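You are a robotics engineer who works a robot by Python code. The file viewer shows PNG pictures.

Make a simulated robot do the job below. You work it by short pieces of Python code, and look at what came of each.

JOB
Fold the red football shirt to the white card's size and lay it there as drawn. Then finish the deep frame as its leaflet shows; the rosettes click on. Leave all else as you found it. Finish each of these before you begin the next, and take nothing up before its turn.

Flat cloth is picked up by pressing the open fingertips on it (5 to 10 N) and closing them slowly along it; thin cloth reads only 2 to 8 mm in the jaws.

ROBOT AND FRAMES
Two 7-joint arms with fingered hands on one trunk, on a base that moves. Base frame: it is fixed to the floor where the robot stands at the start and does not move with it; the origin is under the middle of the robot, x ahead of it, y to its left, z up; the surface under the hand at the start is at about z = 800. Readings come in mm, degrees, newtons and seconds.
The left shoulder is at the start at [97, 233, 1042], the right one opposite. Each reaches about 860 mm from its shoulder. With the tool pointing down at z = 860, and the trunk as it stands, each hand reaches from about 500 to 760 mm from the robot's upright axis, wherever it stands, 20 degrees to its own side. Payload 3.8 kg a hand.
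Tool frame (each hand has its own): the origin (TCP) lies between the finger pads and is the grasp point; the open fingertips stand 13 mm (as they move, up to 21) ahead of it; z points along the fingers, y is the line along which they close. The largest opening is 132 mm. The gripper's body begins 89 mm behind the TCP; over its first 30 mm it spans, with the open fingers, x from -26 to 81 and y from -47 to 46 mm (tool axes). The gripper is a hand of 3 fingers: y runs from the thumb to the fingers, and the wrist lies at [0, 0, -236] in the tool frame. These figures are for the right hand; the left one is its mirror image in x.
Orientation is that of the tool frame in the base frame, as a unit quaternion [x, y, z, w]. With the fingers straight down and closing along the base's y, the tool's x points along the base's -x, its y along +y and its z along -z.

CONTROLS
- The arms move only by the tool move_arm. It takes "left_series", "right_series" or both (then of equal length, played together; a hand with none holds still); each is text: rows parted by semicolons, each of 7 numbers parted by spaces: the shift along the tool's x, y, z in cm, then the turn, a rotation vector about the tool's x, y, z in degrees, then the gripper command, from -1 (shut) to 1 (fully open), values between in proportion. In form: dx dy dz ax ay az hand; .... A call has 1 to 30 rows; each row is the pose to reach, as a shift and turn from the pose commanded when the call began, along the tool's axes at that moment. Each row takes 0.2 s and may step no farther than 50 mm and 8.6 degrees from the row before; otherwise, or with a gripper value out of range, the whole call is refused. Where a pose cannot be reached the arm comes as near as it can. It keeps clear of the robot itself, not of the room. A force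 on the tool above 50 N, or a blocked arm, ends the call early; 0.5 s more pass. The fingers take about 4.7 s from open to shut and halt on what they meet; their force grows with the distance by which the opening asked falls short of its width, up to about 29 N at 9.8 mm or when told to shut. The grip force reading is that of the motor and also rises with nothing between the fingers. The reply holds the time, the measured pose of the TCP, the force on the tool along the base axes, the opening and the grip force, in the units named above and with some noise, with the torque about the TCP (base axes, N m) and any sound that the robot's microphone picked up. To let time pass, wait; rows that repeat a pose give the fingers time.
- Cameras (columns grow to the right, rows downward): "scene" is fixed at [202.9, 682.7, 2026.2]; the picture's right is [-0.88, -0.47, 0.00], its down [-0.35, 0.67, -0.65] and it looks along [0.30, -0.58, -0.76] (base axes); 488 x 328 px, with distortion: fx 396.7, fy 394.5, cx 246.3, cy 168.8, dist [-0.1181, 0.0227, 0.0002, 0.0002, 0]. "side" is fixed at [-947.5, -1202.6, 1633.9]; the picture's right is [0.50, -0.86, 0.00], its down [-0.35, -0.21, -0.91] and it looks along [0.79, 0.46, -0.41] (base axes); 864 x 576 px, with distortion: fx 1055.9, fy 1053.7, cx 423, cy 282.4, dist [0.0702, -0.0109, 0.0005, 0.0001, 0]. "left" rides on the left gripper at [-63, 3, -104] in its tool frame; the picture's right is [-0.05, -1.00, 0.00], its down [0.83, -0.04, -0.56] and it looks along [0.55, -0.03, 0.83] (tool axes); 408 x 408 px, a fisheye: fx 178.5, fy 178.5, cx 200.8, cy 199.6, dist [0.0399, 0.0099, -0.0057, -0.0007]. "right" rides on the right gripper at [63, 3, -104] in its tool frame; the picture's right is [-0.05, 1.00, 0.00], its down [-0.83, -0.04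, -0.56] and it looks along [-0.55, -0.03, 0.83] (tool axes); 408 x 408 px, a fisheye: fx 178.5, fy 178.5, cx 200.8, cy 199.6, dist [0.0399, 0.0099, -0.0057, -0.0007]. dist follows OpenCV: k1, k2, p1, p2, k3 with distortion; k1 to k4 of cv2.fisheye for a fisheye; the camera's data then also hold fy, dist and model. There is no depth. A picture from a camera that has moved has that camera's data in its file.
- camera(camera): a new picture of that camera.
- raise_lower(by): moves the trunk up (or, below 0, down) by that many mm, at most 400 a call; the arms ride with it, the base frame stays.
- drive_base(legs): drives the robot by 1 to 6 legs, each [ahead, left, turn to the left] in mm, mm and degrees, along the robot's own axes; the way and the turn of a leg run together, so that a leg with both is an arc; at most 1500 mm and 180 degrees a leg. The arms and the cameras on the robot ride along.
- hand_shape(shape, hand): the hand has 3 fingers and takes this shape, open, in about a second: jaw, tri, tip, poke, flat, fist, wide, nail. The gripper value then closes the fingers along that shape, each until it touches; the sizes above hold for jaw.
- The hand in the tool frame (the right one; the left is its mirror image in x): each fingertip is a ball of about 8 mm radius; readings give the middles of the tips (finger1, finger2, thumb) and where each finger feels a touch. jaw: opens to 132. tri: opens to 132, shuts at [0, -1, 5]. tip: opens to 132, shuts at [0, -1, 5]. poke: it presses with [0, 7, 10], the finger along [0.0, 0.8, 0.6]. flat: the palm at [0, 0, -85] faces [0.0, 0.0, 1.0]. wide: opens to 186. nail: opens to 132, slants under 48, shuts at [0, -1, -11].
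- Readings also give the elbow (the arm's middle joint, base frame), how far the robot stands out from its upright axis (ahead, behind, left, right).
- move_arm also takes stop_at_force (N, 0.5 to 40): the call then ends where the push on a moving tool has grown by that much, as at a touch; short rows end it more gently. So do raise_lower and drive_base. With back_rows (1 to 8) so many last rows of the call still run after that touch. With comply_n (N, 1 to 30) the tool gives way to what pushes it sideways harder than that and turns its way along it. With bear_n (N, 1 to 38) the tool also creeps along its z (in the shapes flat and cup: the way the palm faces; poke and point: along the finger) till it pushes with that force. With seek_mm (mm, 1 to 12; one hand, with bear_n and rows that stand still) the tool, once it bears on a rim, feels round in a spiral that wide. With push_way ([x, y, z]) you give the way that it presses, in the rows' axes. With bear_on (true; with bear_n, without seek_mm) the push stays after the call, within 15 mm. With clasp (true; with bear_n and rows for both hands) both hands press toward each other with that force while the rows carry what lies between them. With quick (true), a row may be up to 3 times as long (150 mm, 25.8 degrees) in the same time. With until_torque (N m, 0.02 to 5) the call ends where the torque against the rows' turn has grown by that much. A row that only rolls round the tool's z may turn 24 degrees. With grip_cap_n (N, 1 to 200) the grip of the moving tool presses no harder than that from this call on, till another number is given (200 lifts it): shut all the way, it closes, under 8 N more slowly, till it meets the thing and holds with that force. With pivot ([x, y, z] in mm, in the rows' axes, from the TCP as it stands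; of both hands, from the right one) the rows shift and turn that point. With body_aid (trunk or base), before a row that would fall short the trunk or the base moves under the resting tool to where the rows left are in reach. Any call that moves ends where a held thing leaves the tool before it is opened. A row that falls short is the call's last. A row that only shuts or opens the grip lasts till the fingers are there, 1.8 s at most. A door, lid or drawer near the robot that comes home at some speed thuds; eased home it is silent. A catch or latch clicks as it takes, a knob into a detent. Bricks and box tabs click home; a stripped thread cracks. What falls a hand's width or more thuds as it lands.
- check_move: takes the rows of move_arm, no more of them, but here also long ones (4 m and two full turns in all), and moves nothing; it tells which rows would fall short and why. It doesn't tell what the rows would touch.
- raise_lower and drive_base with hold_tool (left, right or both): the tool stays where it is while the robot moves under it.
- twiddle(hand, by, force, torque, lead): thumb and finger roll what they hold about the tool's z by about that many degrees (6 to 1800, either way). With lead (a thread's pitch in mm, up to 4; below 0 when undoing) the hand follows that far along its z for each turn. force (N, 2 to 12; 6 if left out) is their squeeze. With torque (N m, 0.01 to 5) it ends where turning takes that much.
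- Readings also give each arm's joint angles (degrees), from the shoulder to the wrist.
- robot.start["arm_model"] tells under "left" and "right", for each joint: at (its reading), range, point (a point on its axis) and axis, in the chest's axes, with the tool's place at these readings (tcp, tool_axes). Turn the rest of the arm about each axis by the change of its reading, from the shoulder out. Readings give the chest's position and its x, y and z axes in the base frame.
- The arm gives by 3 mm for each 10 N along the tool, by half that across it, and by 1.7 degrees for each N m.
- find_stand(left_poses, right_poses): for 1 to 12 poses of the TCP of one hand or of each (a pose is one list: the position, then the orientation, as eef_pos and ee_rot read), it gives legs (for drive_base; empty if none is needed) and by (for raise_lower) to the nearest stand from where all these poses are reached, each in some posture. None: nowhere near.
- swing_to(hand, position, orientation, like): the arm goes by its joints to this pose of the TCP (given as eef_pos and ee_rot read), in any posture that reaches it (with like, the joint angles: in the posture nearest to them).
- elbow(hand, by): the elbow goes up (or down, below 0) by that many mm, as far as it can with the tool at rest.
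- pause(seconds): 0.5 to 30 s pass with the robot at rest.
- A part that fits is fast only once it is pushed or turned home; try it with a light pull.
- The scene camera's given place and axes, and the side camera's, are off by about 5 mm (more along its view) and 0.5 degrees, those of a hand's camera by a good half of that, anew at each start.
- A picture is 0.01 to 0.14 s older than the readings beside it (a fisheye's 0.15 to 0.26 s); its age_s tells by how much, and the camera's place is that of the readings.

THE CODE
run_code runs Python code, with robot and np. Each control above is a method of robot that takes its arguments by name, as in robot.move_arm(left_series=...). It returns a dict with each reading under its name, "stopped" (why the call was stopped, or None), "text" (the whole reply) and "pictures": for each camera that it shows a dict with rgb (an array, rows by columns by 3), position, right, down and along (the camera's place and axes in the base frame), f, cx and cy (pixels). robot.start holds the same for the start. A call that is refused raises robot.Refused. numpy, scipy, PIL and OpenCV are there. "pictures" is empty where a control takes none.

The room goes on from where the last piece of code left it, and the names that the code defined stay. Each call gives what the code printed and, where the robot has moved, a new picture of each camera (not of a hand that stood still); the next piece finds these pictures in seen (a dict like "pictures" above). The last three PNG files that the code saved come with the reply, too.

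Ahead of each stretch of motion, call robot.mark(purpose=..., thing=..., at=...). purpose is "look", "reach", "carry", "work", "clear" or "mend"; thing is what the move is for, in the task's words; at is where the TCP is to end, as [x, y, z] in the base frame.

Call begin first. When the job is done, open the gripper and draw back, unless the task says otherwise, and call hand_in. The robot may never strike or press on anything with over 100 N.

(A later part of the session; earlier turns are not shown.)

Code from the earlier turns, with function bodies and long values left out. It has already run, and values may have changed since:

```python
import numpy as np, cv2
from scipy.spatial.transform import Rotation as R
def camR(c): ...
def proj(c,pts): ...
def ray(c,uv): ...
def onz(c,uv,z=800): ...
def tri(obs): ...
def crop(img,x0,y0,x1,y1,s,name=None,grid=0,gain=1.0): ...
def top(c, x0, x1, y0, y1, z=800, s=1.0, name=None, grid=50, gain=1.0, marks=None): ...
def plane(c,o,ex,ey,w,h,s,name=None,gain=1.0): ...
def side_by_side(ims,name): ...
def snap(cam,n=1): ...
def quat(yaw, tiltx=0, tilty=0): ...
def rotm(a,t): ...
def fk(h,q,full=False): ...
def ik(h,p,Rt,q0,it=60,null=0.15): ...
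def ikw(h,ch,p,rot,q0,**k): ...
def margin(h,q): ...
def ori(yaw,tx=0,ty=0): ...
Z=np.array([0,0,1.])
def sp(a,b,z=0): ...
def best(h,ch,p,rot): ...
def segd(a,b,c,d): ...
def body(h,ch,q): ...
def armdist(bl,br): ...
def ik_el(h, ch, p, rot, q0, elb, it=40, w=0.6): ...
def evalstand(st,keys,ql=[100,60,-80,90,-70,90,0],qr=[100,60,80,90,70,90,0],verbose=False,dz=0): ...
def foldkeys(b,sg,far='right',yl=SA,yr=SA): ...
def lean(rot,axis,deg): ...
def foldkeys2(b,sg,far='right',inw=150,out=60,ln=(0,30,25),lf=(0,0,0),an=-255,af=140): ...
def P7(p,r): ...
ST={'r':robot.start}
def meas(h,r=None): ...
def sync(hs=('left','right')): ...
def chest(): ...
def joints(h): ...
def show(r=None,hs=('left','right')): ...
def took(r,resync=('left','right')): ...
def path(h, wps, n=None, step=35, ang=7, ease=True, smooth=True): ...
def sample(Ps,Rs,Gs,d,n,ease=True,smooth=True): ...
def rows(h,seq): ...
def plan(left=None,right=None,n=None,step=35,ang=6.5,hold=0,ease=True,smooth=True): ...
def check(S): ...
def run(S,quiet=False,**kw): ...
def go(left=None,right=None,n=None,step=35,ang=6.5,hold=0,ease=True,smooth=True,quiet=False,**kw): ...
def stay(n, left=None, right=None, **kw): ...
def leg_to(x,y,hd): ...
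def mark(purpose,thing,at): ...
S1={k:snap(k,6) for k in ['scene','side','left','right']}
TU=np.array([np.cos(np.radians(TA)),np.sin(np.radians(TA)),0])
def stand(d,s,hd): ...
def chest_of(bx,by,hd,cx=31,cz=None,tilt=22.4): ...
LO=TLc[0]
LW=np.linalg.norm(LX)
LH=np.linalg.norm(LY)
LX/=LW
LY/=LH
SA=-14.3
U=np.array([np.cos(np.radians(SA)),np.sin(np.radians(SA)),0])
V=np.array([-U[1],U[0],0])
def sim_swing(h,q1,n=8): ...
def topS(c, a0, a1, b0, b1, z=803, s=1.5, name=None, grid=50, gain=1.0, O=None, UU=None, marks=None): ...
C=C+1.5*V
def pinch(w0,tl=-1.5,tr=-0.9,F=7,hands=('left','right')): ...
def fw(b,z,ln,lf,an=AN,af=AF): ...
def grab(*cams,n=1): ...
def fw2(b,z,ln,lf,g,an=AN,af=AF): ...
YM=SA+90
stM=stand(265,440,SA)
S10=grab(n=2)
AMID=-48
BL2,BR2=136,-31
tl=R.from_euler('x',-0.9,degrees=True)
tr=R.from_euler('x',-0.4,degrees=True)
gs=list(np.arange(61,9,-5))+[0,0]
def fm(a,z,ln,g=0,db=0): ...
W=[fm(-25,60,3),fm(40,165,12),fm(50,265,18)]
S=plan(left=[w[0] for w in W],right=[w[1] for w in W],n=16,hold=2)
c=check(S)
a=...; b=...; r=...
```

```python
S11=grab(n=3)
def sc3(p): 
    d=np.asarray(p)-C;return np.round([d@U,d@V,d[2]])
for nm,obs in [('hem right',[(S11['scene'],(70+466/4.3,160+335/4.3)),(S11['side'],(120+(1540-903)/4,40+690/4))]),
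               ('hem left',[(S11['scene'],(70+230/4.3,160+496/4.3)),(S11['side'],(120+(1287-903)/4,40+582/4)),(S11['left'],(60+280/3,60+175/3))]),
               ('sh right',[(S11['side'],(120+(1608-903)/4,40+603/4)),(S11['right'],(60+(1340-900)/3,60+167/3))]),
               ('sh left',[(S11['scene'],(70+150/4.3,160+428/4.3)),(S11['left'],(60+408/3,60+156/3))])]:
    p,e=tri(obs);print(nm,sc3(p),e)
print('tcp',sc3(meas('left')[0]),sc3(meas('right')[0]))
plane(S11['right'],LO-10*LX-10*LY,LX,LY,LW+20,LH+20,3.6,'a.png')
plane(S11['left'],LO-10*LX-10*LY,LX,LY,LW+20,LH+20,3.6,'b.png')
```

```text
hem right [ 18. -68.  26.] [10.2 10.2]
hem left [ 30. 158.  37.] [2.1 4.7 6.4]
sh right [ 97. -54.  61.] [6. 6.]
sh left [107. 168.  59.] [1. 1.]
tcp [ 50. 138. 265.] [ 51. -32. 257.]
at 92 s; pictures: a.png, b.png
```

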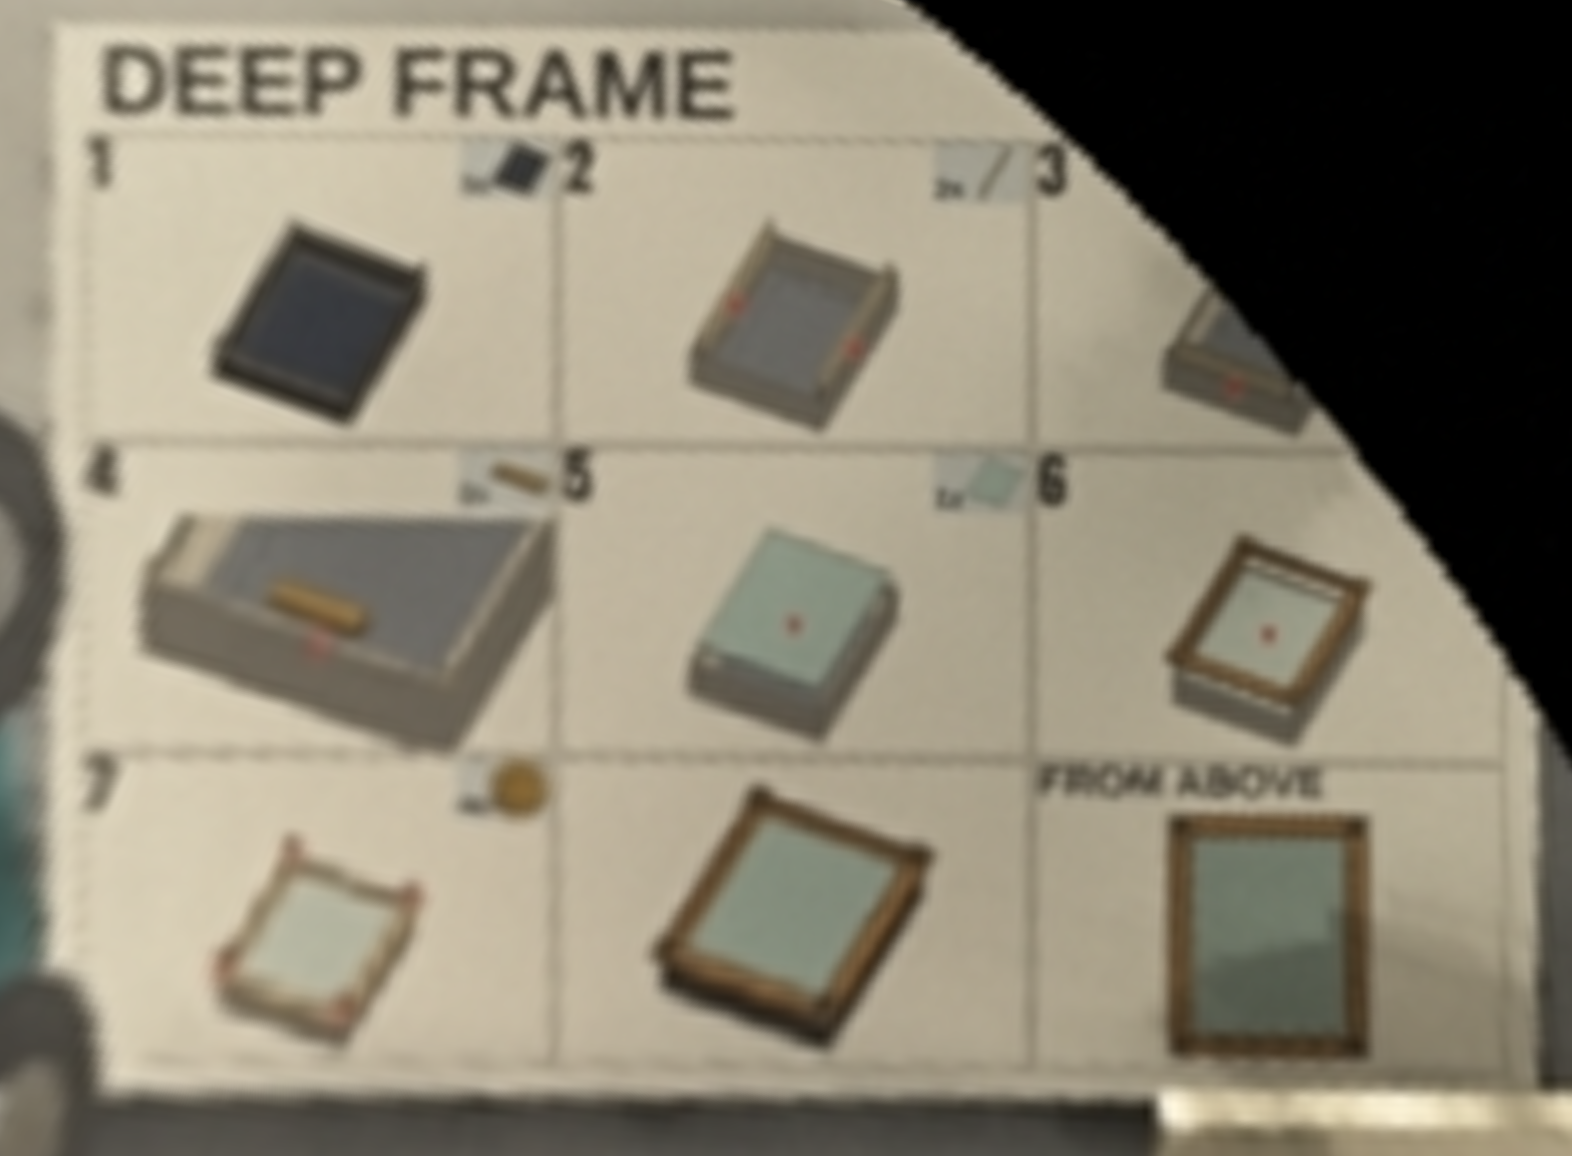

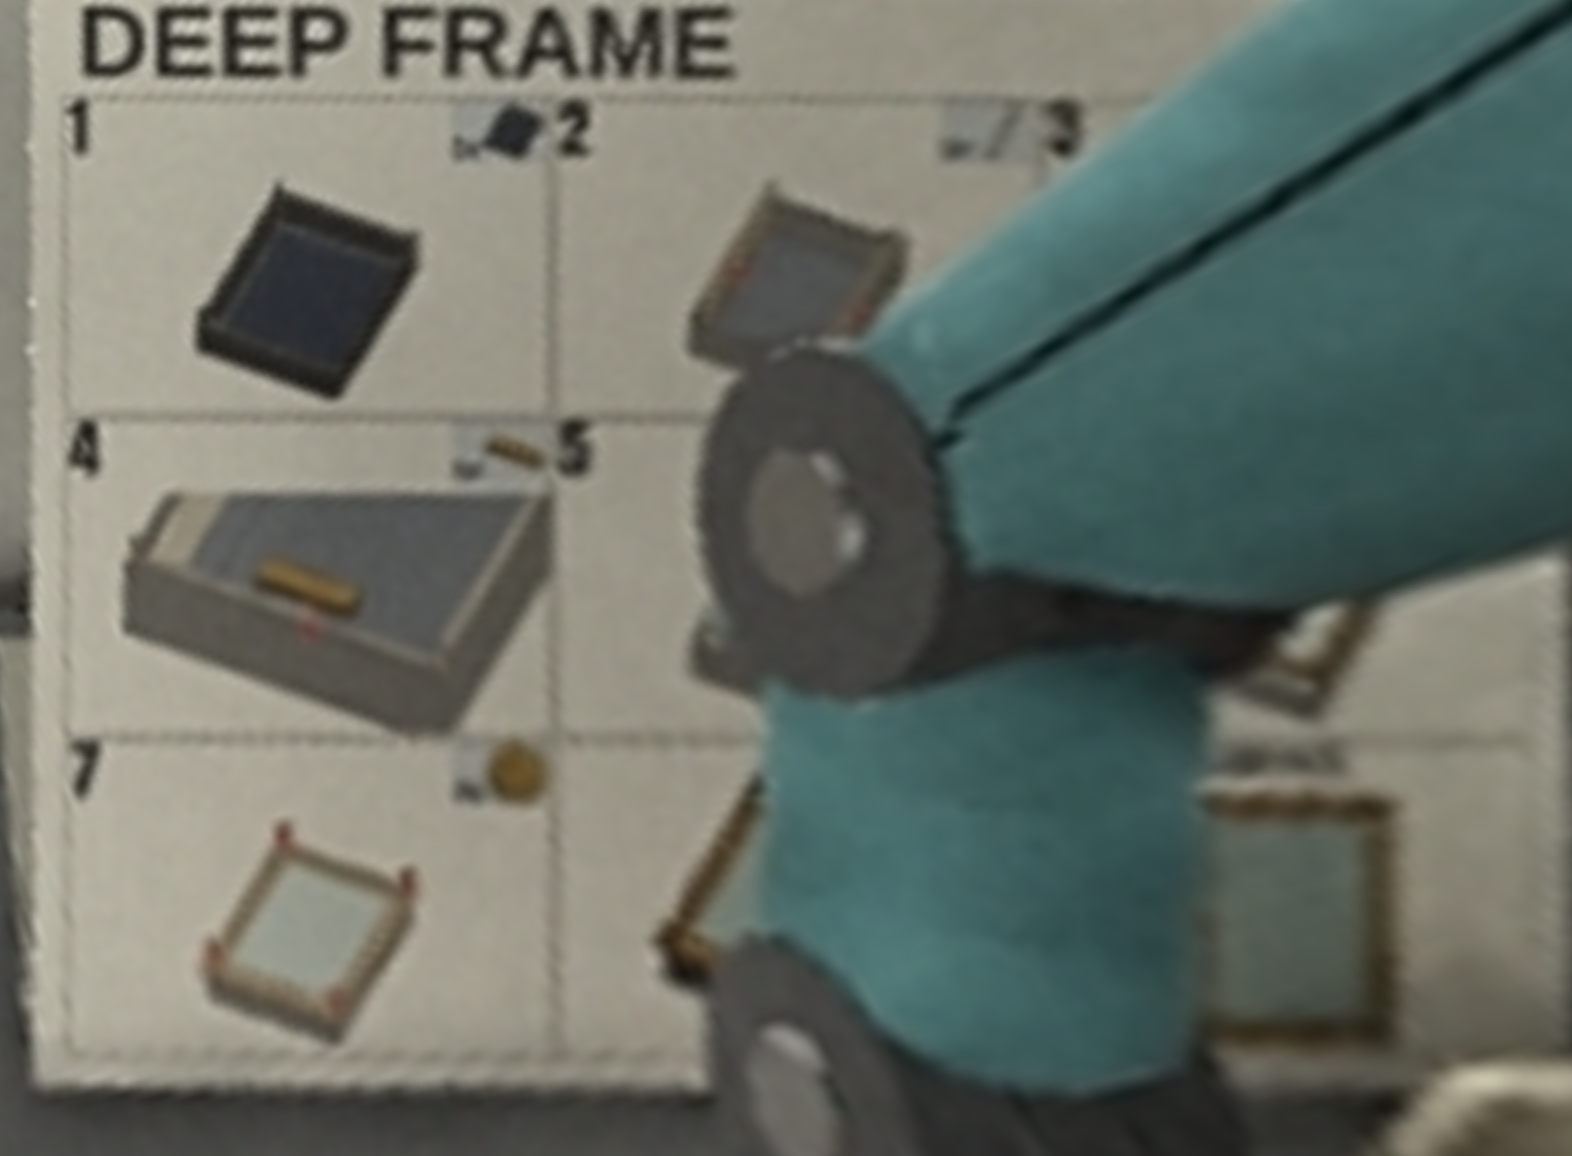

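```python
BA=-18.0;BU=np.array([np.cos(np.radians(BA)),np.sin(np.radians(BA)),0]);BV=np.array([-BU[1],BU[0],0]);BC=np.array([509.5,-267.,0])
def bp(a,b,z): return BC+a*BU+b*BV+z*Z
def bc(p): d=np.asarray(p)-BC;return np.round([d@BU,d@BV,d[2]],1)
sd=S10['side']
print('FR pin base',bc(onz(sd,(499.5,268),887)),'FL pin base',bc(onz(sd,(394,226),887)),'NL',bc(onz(sd,(236.5,274),887)),'NR',bc(onz(sd,(338,328.5),887)))
a=topS(S1['left'],-240,220,-190,190,888,2,grid=20,O=BC,UU=BU,gain=1.5);b=topS(S1['right'],-240,220,-190,190,888,2,grid=20,O=BC,UU=BU,gain=1.5);side_by_side([a,b],'a.png')
W=[fm(22,372,18)]
S=plan(left=[w[0] for w in W],right=[w[1] for w in W],n=8);c=check(S)
```

```text
FR pin base [ 154.9 -146.4  887. ] FL pin base [149.5 136.7 887. ] NL [-207.7  142.6  887. ] NR [-205.8 -145.1  887. ]
check: every row is in reach
left fingertips at the last pose, as now bent (base frame): [[803.0, 367.0, 1166.0], [796.0, 344.0, 1166.0], [816.0, 352.0, 1174.0]]
right fingertips at the last pose, as now bent (base frame): [[757.0, 179.0, 1158.0], [762.0, 203.0, 1158.0], [776.0, 187.0, 1165.0]]
at 92 s; pictures: scene, side, a.png
```

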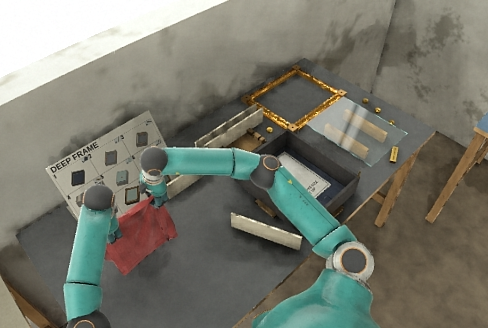

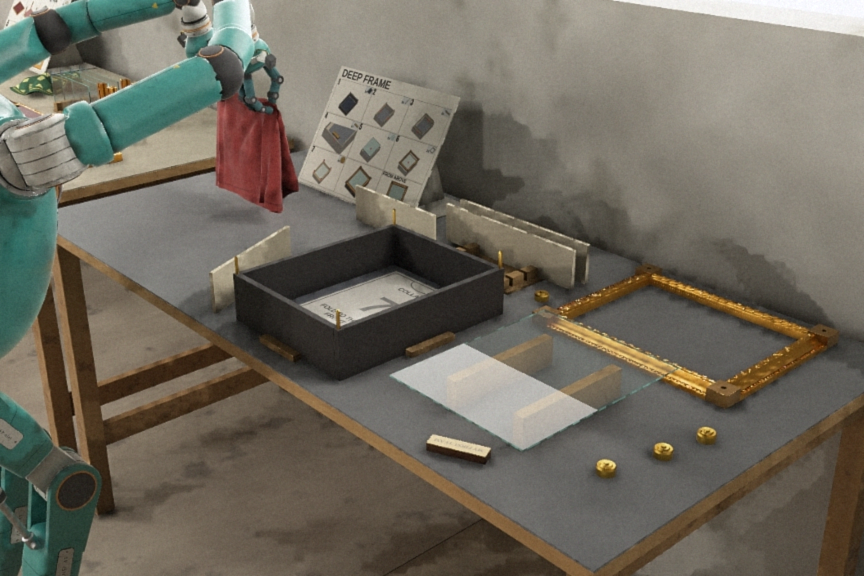

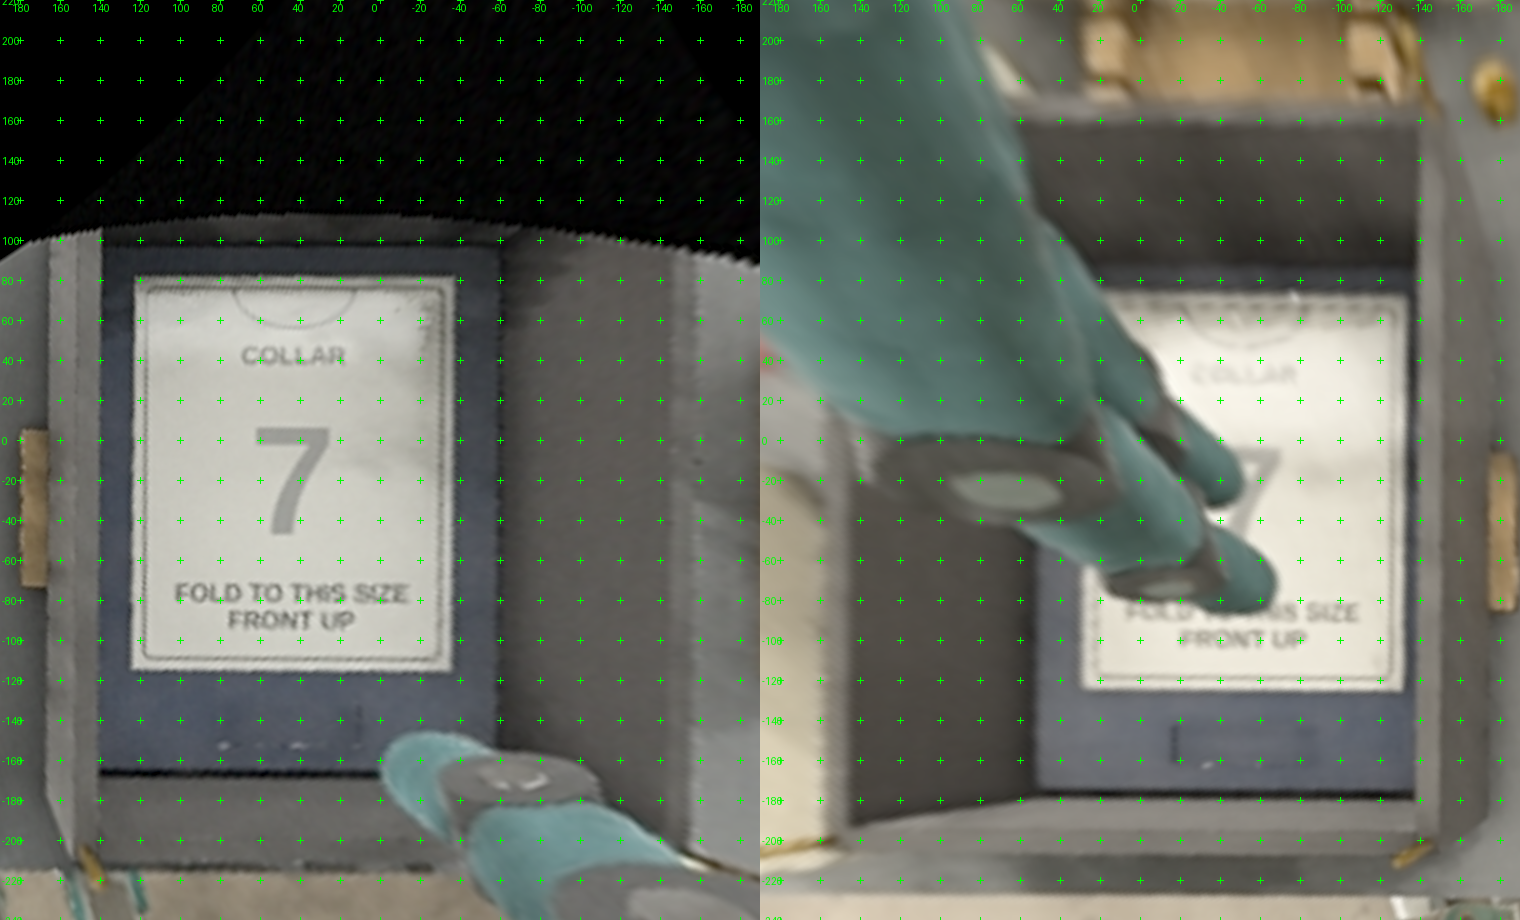

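```python
mark('carry','red football shirt',bp(150,0,1170))
r=run(S,quiet=True)
bx,by,bh=ST['r']['robot x, y, heading'];chp,chR=chest()
mid=(meas('left')[0]+meas('right')[0])/2
rel=R.from_euler('z',-bh,degrees=True).apply(mid-[bx,by,0]);print('hands rel',rel)
hdB=bh+(BA-SA)
base=bp(-262-230,0,0)
m2=base+R.from_euler('z',hdB,degrees=True).apply(rel);base=base-BV*((m2-BC)@BV)
print(base,hdB,bc(base+R.from_euler('z',hdB,degrees=True).apply(rel)),305-base@TU)
r=took(robot.drive_base(legs=[leg_to(base[0],base[1],hdB)]));show(r);print(r['robot x, y, heading'],bc(meas('left')[0]),bc(meas('right')[0]))
```

```text
hands rel [ 628.29962385   16.57694681 1168.05      ]
[  34.42476459 -136.985786      0.        ] -17.4 [ 136.1   -0.  1168.1] 229.51199144811903
t 98.8 stopped: None
  left [662.6, -229.3, 1172.0] F [0.2, 0.2, 0.0] T [-0.03, 0.08, -0.02] w 12.4 gf 29.8 q [131, 44, -66, 60, -92, 103, 45]
  right [608.8, -390.3, 1163.6] F [-0.2, -0.3, 0.1] T [0.07, 0.0, 0.03] w 12.4 gf 29.0 q [132, 39, -67, 57, -91, 102, 48]
[29.1, -130.7, -17.8] [ 134.    83.2 1172. ] [ 132.5  -86.6 1163.6]
at 99 s; pictures: scene, right, left, side
```

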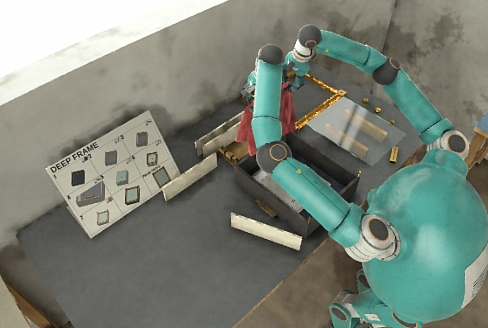

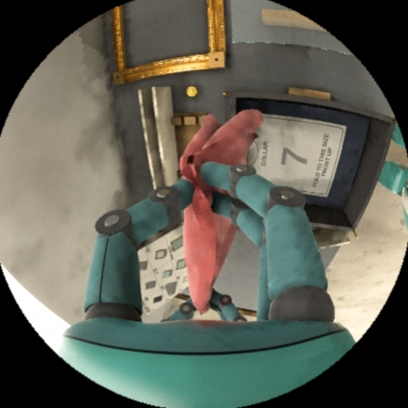

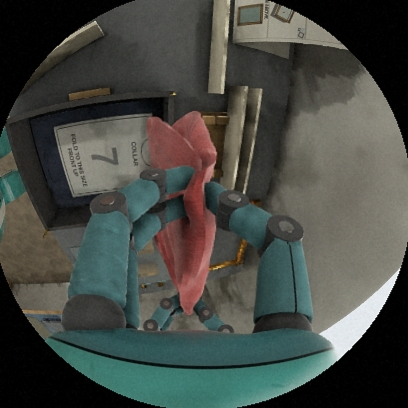

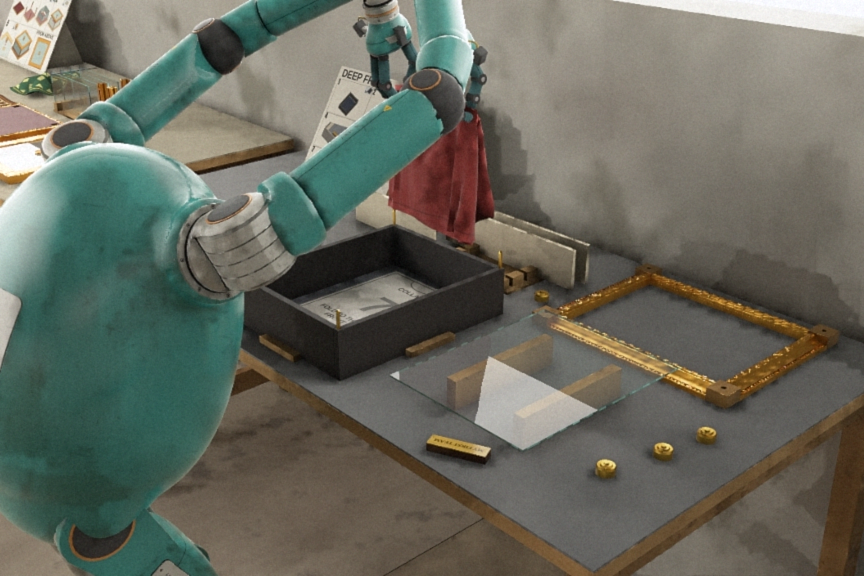

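```python
S12=grab(n=3)
a=topS(S12['left'],-240,400,-260,260,816,1.6,grid=20,O=BC,UU=BU,gain=1.5);b=topS(S12['right'],-240,400,-260,260,816,1.6,grid=20,O=BC,UU=BU,gain=1.3);side_by_side([a,b],'a.png')
a=crop(S12['side'],370,100,520,280,5,grid=10,gain=1.2);b=crop(S12['scene'],220,60,320,160,8,grid=10,gain=1.2);side_by_side([a,b],'b.png')
a=crop(S12['left'],130,90,240,200,7,grid=10,gain=1.2);b=crop(S12['right'],170,90,280,200,7,grid=10,gain=1.1);side_by_side([a,b],'c.png')
```

```text
at 100 s; pictures: a.png, b.png, c.png
```

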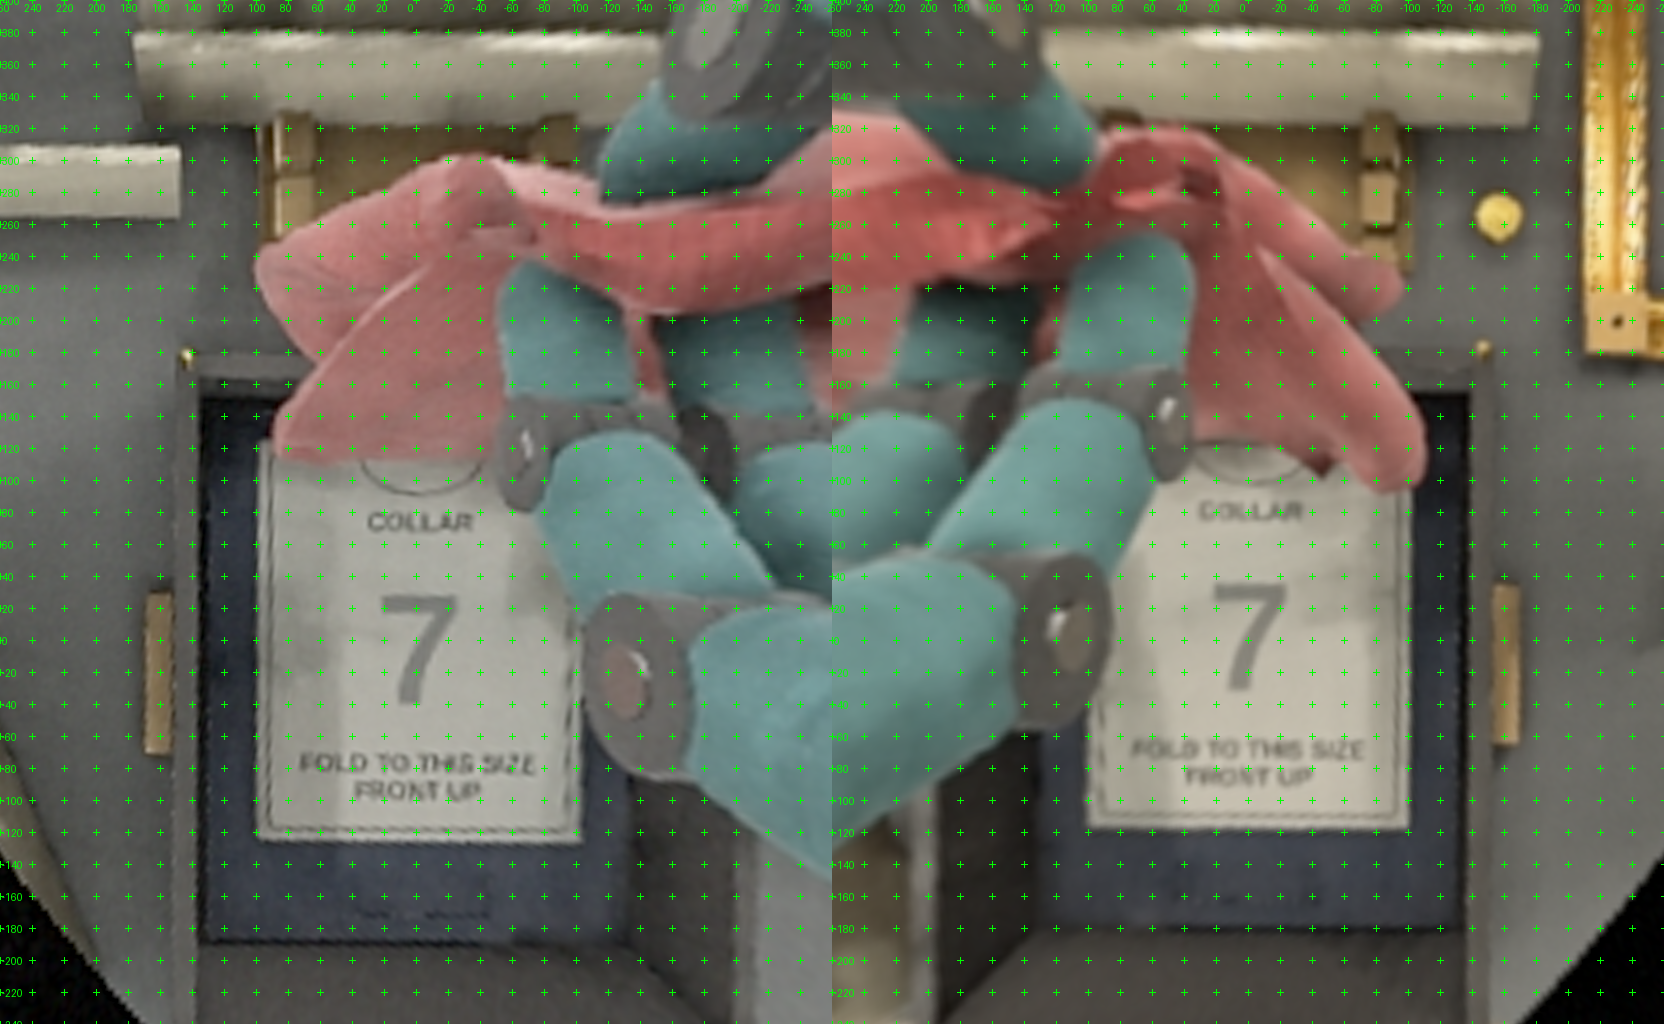

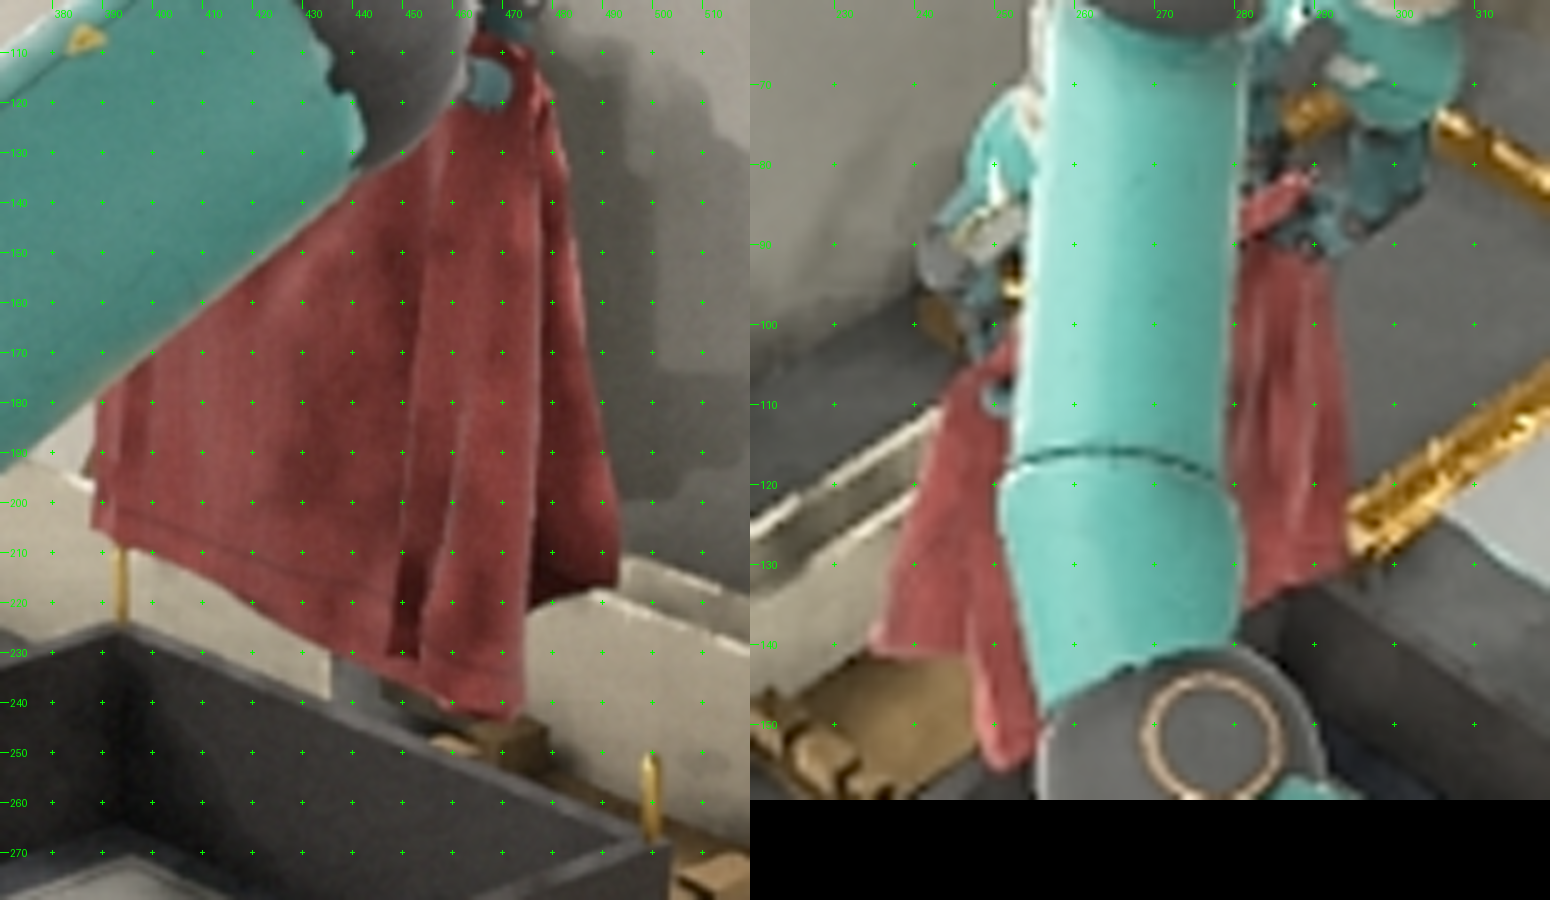

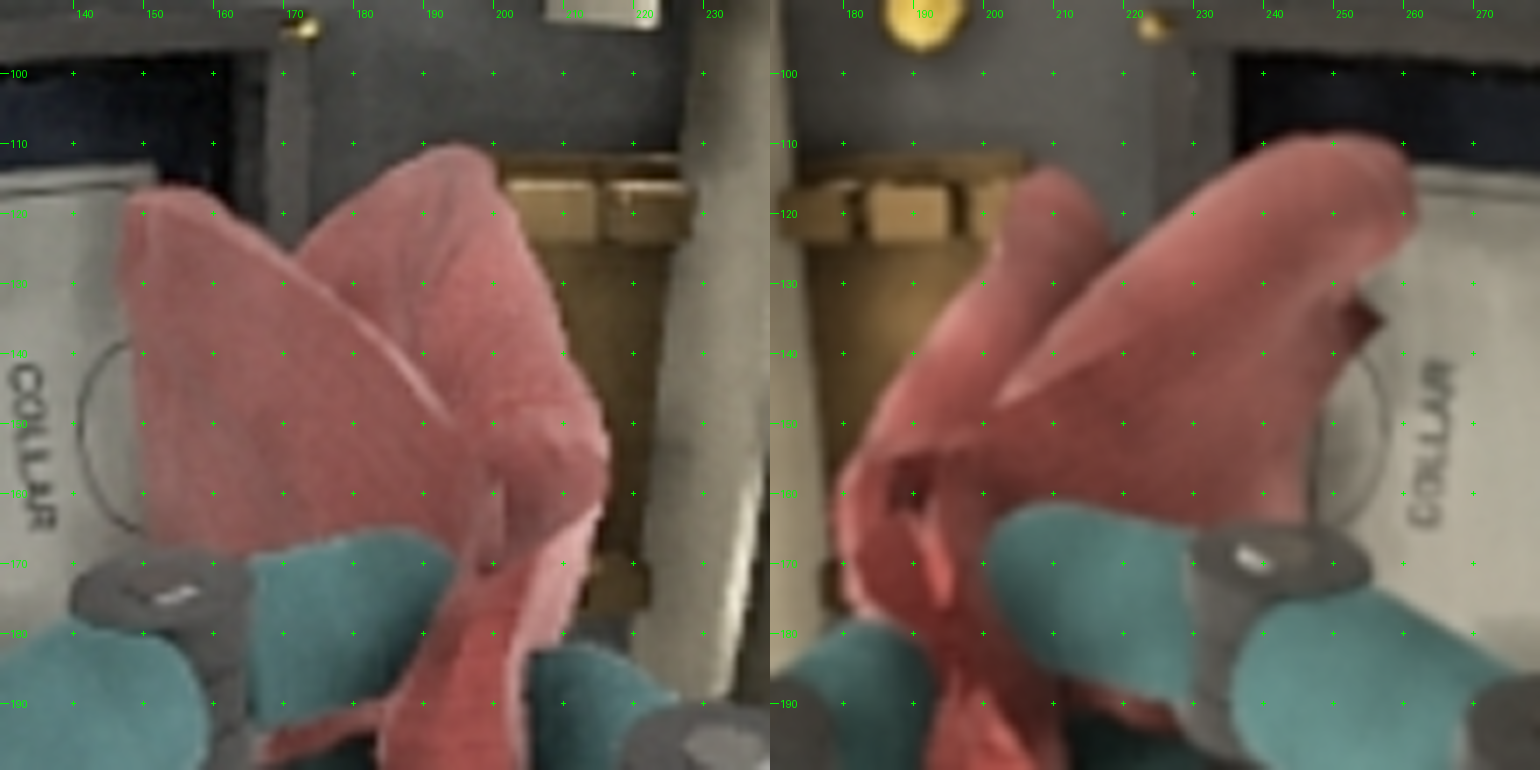

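```python
s=S12
for nm,obs in [('hem right',[(s['scene'],(294,130)),(s['side'],(473,243)),(s['right'],(258,113))]),
               ('hem left',[(s['scene'],(250,155)),(s['side'],(388,205)),(s['left'],(149,117))]),
               ('sh right',[(s['side'],(493,216)),(s['right'],(210,114))]),
               ('sh left',[(s['scene'],(234.5,140)),(s['left'],(195,111))]),
               ('pin FL top',[(s['left'],(173.3,93.5)),(s['side'],(394,208.5))]),
               ('pin FR top',[(s['right'],(223.5,93)),(s['side'],(499.8,250.5))])]:
    p,e=tri(obs);print(nm,bc(p),e)
```

```text
hem right [ 102.4 -120.4  940.2] [4.2 7.7 6.1]
hem left [112.8 106.8 949.6] [3.1 2.7 1.4]
sh right [ 174.3 -112.1  971.7] [3.1 3.1]
sh left [183.4 118.4 988.2] [1.6 1.6]
pin FL top [158.6 144.9 919.2] [1.2 1.2]
pin FR top [ 160.9 -145.3  919.3] [3.8 3.8]
at 100 s; pictures: none, as the robot has not moved
```

```python
def fb(a,z,ln,hw=84.9,g=0,b0=0.):
    ro=lean(ori(BA+90),BV,-ln)
    return (bp(a,b0+hw,z+4),ro,g),(bp(a,b0-hw,z-4),ro,g)
W=[fb(185,1140,20),fb(196,1093,20),fb(140,1052,20,84),fb(70,1020,20,83),fb(20,975,20,82),fb(-15,918,20,82)]
S=plan(left=[w[0] for w in W],right=[w[1] for w in W],n=22,hold=1);c=check(S)
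if 'every row' in c['text']:
    mark('carry','red football shirt',bp(-97,81,847))
    r=run(S)
    S13=grab()
    a=crop(S13['left'],60,40,380,340,2.8,gain=1.3);b=crop(S13['right'],30,40,350,340,2.8,gain=1.2);side_by_side([a,b],'a.png')
    a=crop(S13['scene'],200,100,380,250,5,gain=1.3);b=crop(S13['side'],320,160,560,350,4,gain=1.3);side_by_side([a,b],'b.png')
```

```text
check: every row is in reach
left fingertips at the last pose, as now bent (base frame): [[516.0, -170.0, 916.0], [508.0, -193.0, 916.0], [529.0, -187.0, 924.0]]
right fingertips at the last pose, as now bent (base frame): [[460.0, -349.0, 908.0], [465.0, -326.0, 907.0], [479.0, -343.0, 915.0]]
t 104.8 stopped: None
  left [520.1, -183.7, 922.2] F [0.4, 0.3, 0.2] T [-0.03, 0.1, -0.03] w 12.4 gf 28.7 q [105, 59, -71, 122, -105, 88, 87]
  right [470.3, -339.9, 914.1] F [-0.3, -0.3, 0.0] T [0.05, -0.04, 0.05] w 12.0 gf 28.9 q [108, 52, -74, 118, -106, 88, 91]
  | left joints allow a turn about the tool's z of: [260.0, -90.0]
  | right joints allow a turn about the tool's z of: [90.0, -260.0]
at 105 s; pictures: scene, right, left, side, a.png, b.png
```

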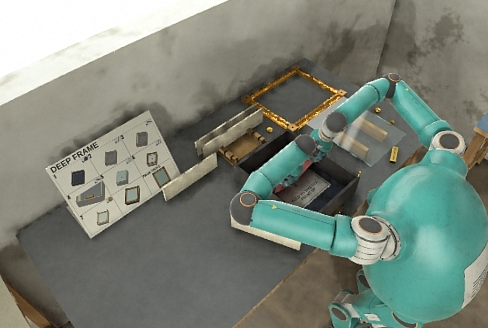

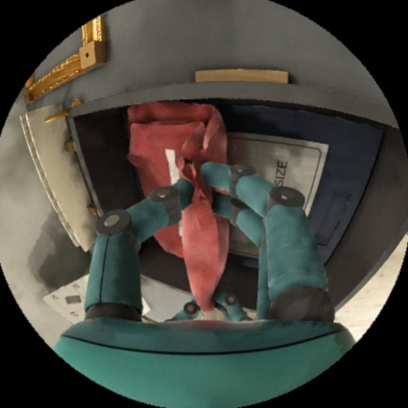

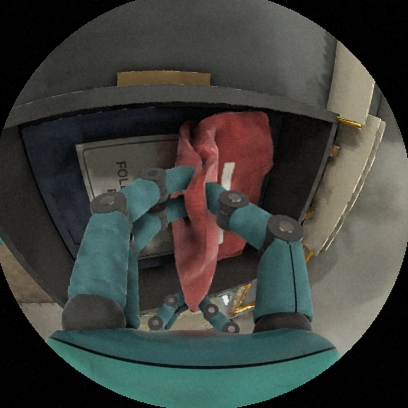

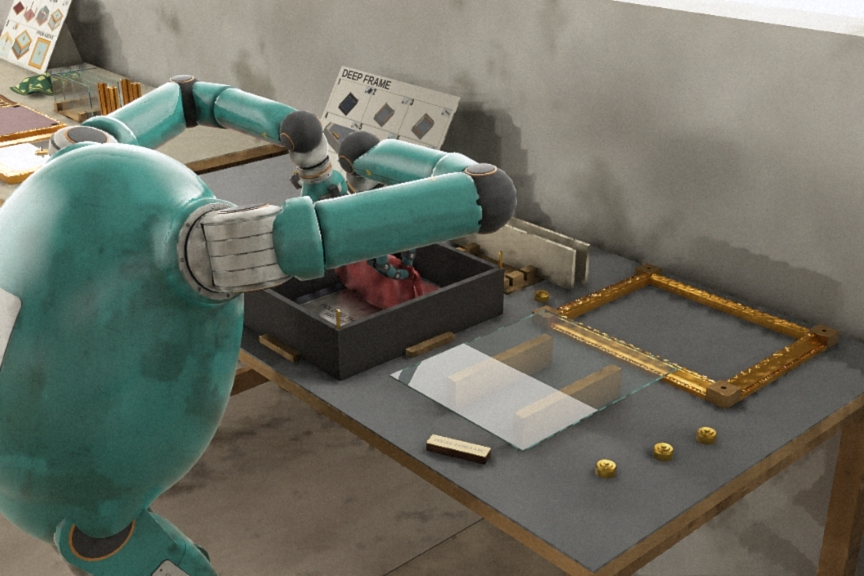

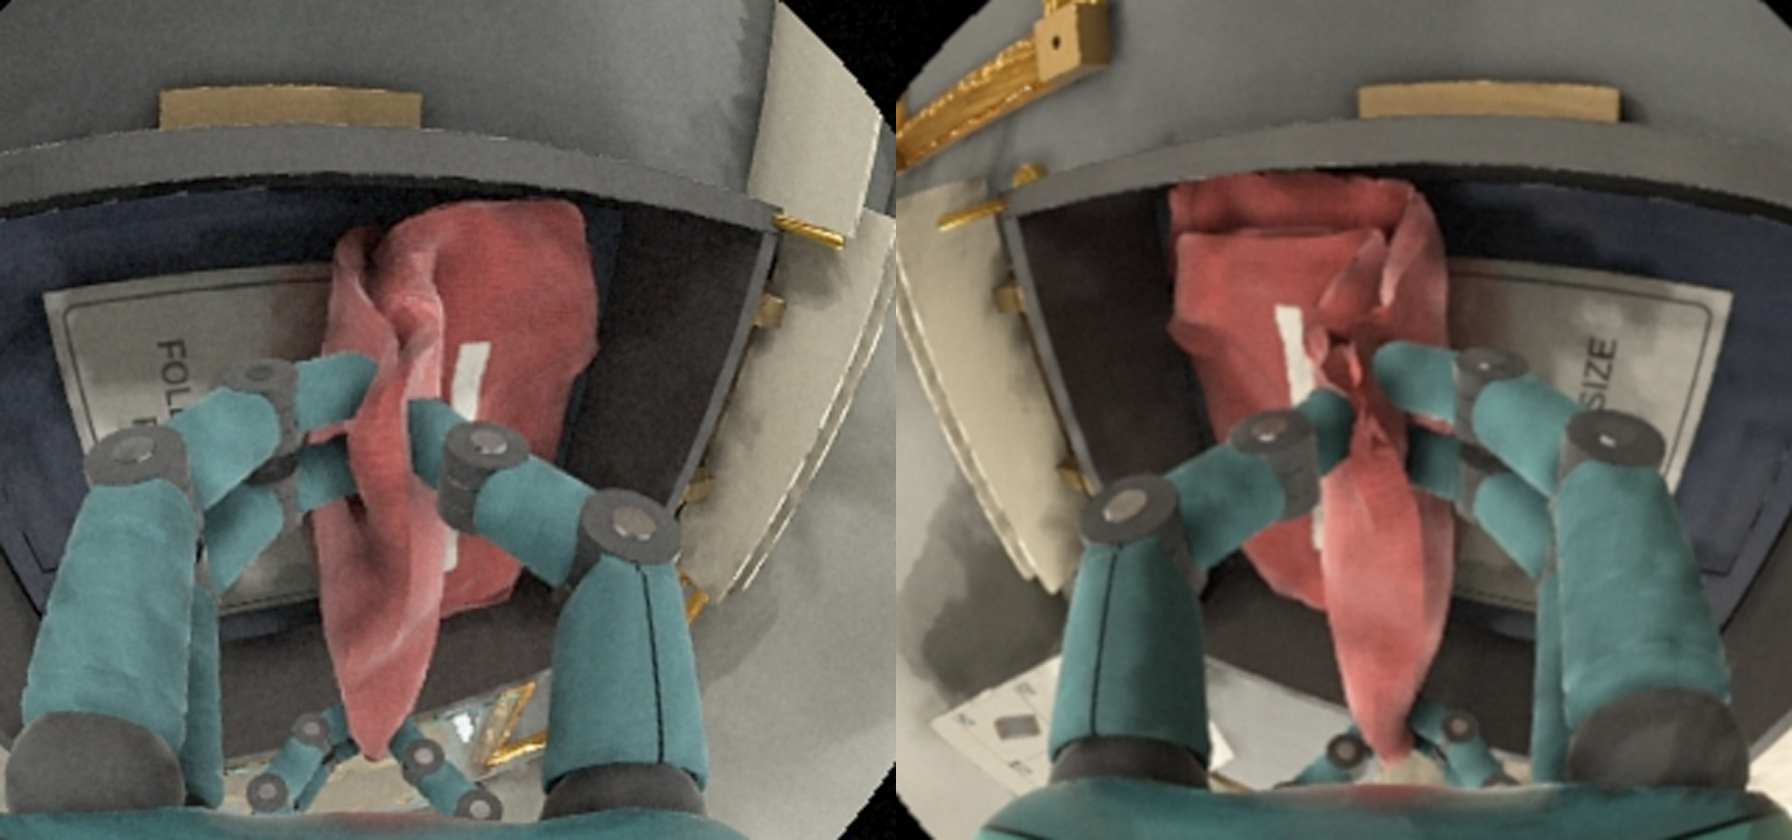

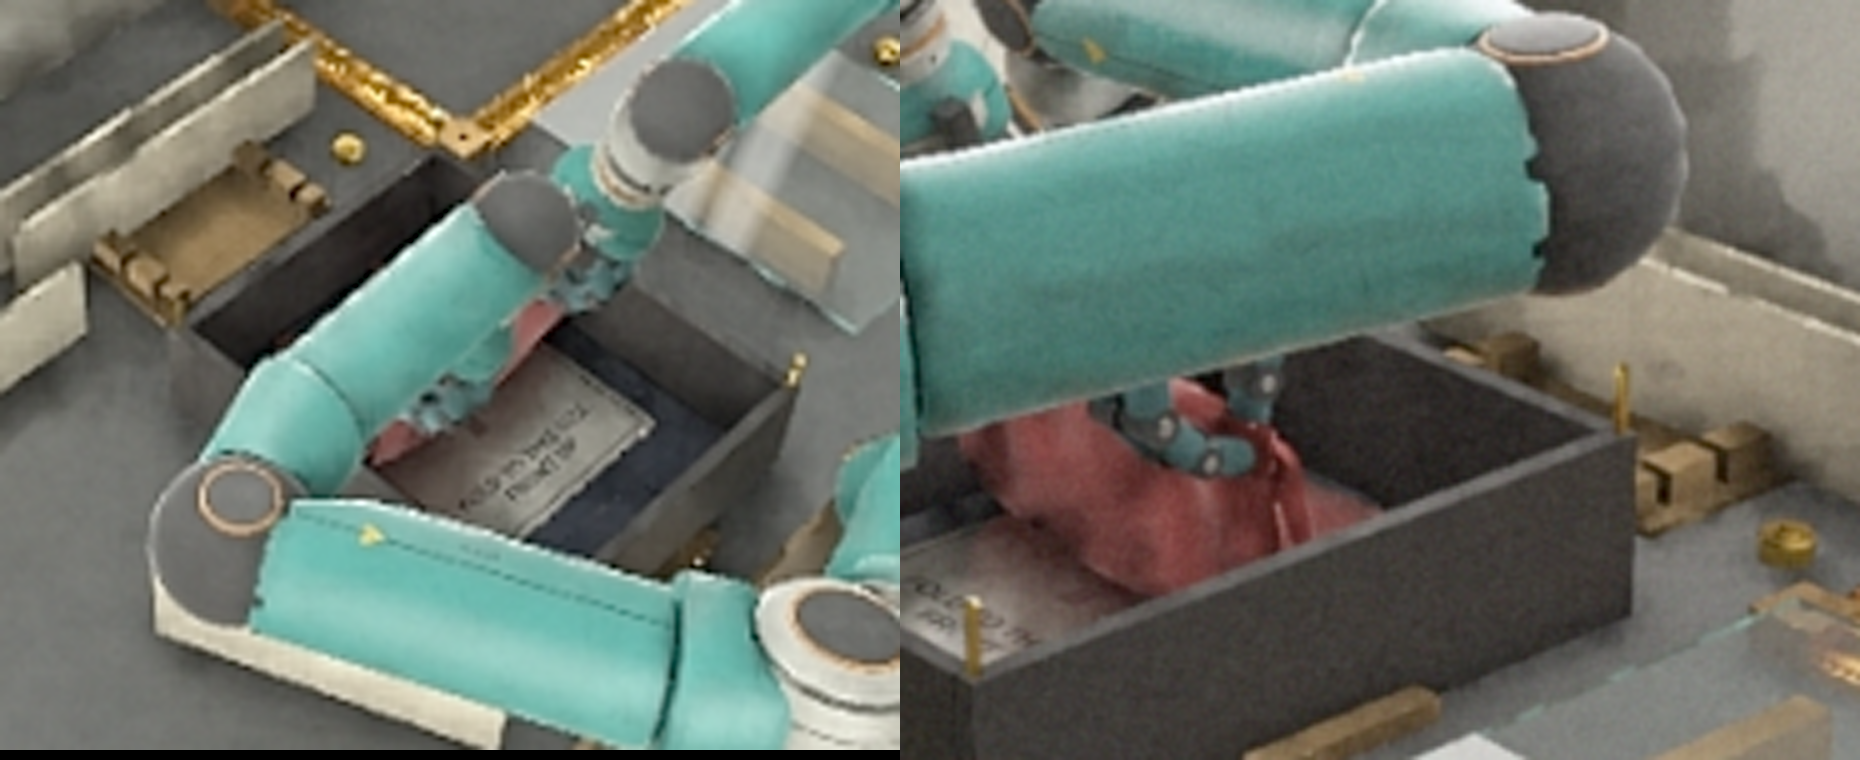

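```python
a=topS(S13['left'],-200,200,-170,170,822,2.4,grid=20,O=BC,UU=BU,gain=1.5);b=topS(S13['right'],-200,200,-170,170,822,2.4,grid=20,O=BC,UU=BU,gain=1.4);side_by_side([a,b],'a.png')
```

```text
at 105 s; pictures: a.png
```

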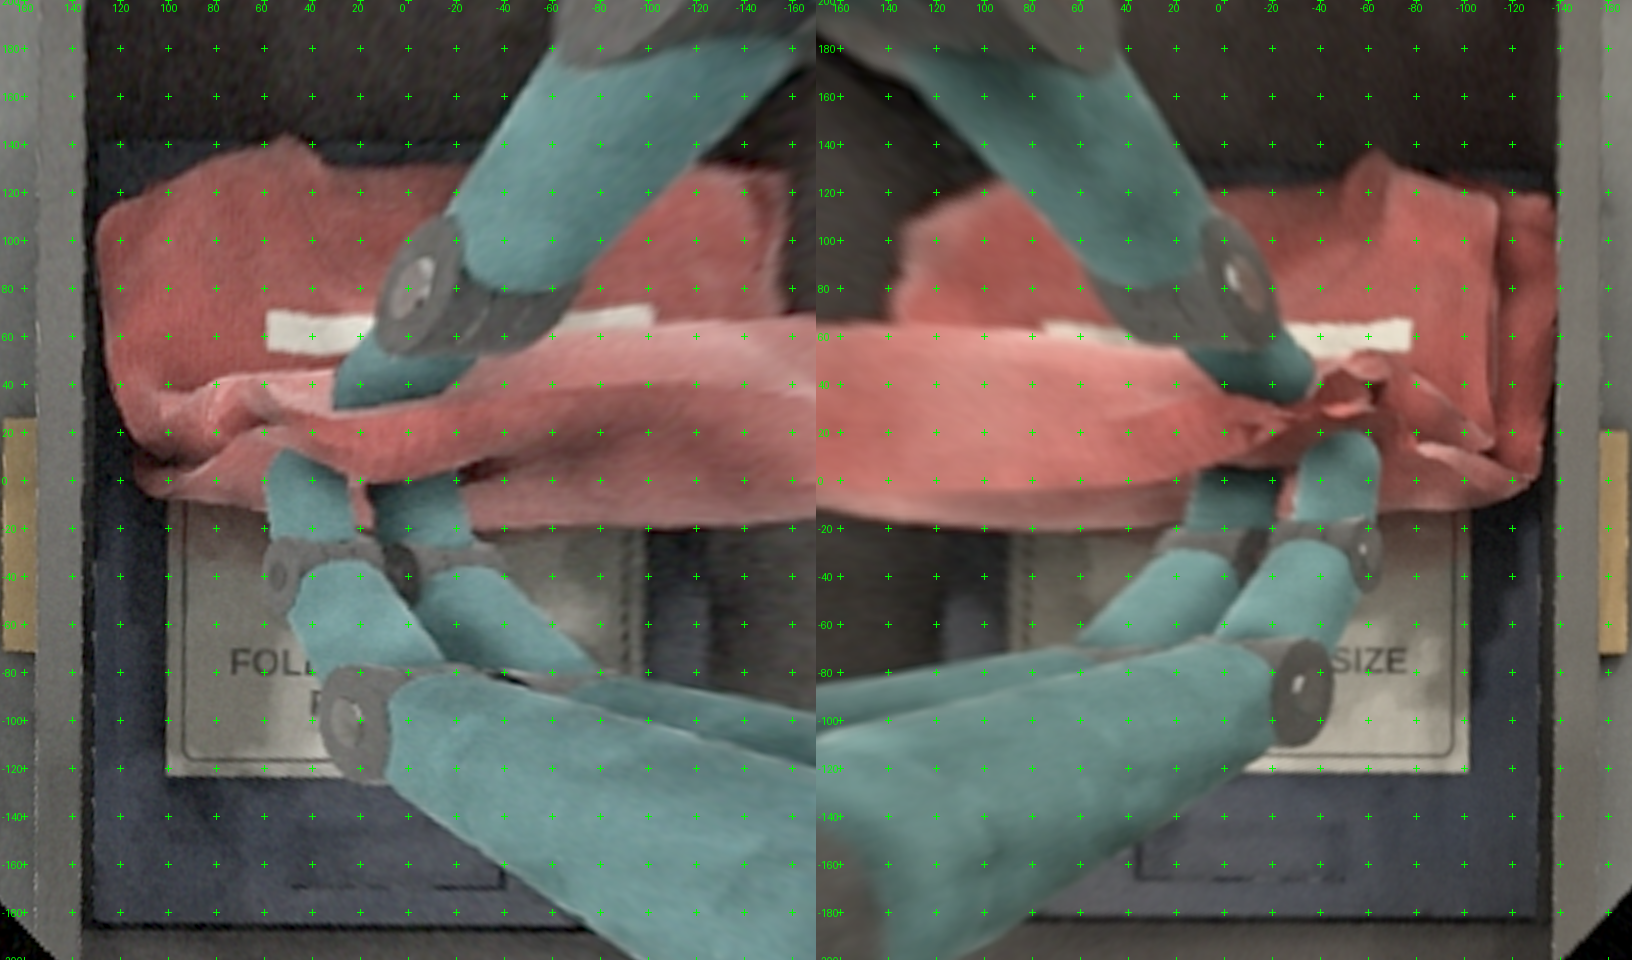

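```python
W=[fb(-45,880,21,81),fb(-76,856,22,80),fb(-100,845,22,80)]
mark('carry','red football shirt',bp(-100,80,849))
r=go(left=[w[0] for w in W],right=[w[1] for w in W],n=9,hold=1,stop_at_force=8)
S14=grab()
a=topS(S14['left'],-200,200,-170,170,826,2.4,grid=20,O=BC,UU=BU,gain=1.5);b=topS(S14['right'],-200,200,-170,170,826,2.4,grid=20,O=BC,UU=BU,gain=1.4);side_by_side([a,b],'a.png')
```

```text
t 110.1 stopped: None
  left [439.3, -159.5, 849.2] F [0.5, 0.2, 0.3] T [-0.02, 0.08, -0.02] w 12.4 gf 28.6 q [97, 55, -78, 139, -120, 91, 106]
  right [390.3, -311.5, 840.9] F [-0.1, -0.3, 0.8] T [0.06, 0.01, 0.04] w 12.0 gf 29.1 q [101, 47, -81, 134, -120, 91, 110]
  | left joints allow a turn about the tool's z of: [320.0, -80.0]
  | right joints allow a turn about the tool's z of: [80.0, -330.0]
at 110 s; pictures: scene, right, left, side, a.png
```

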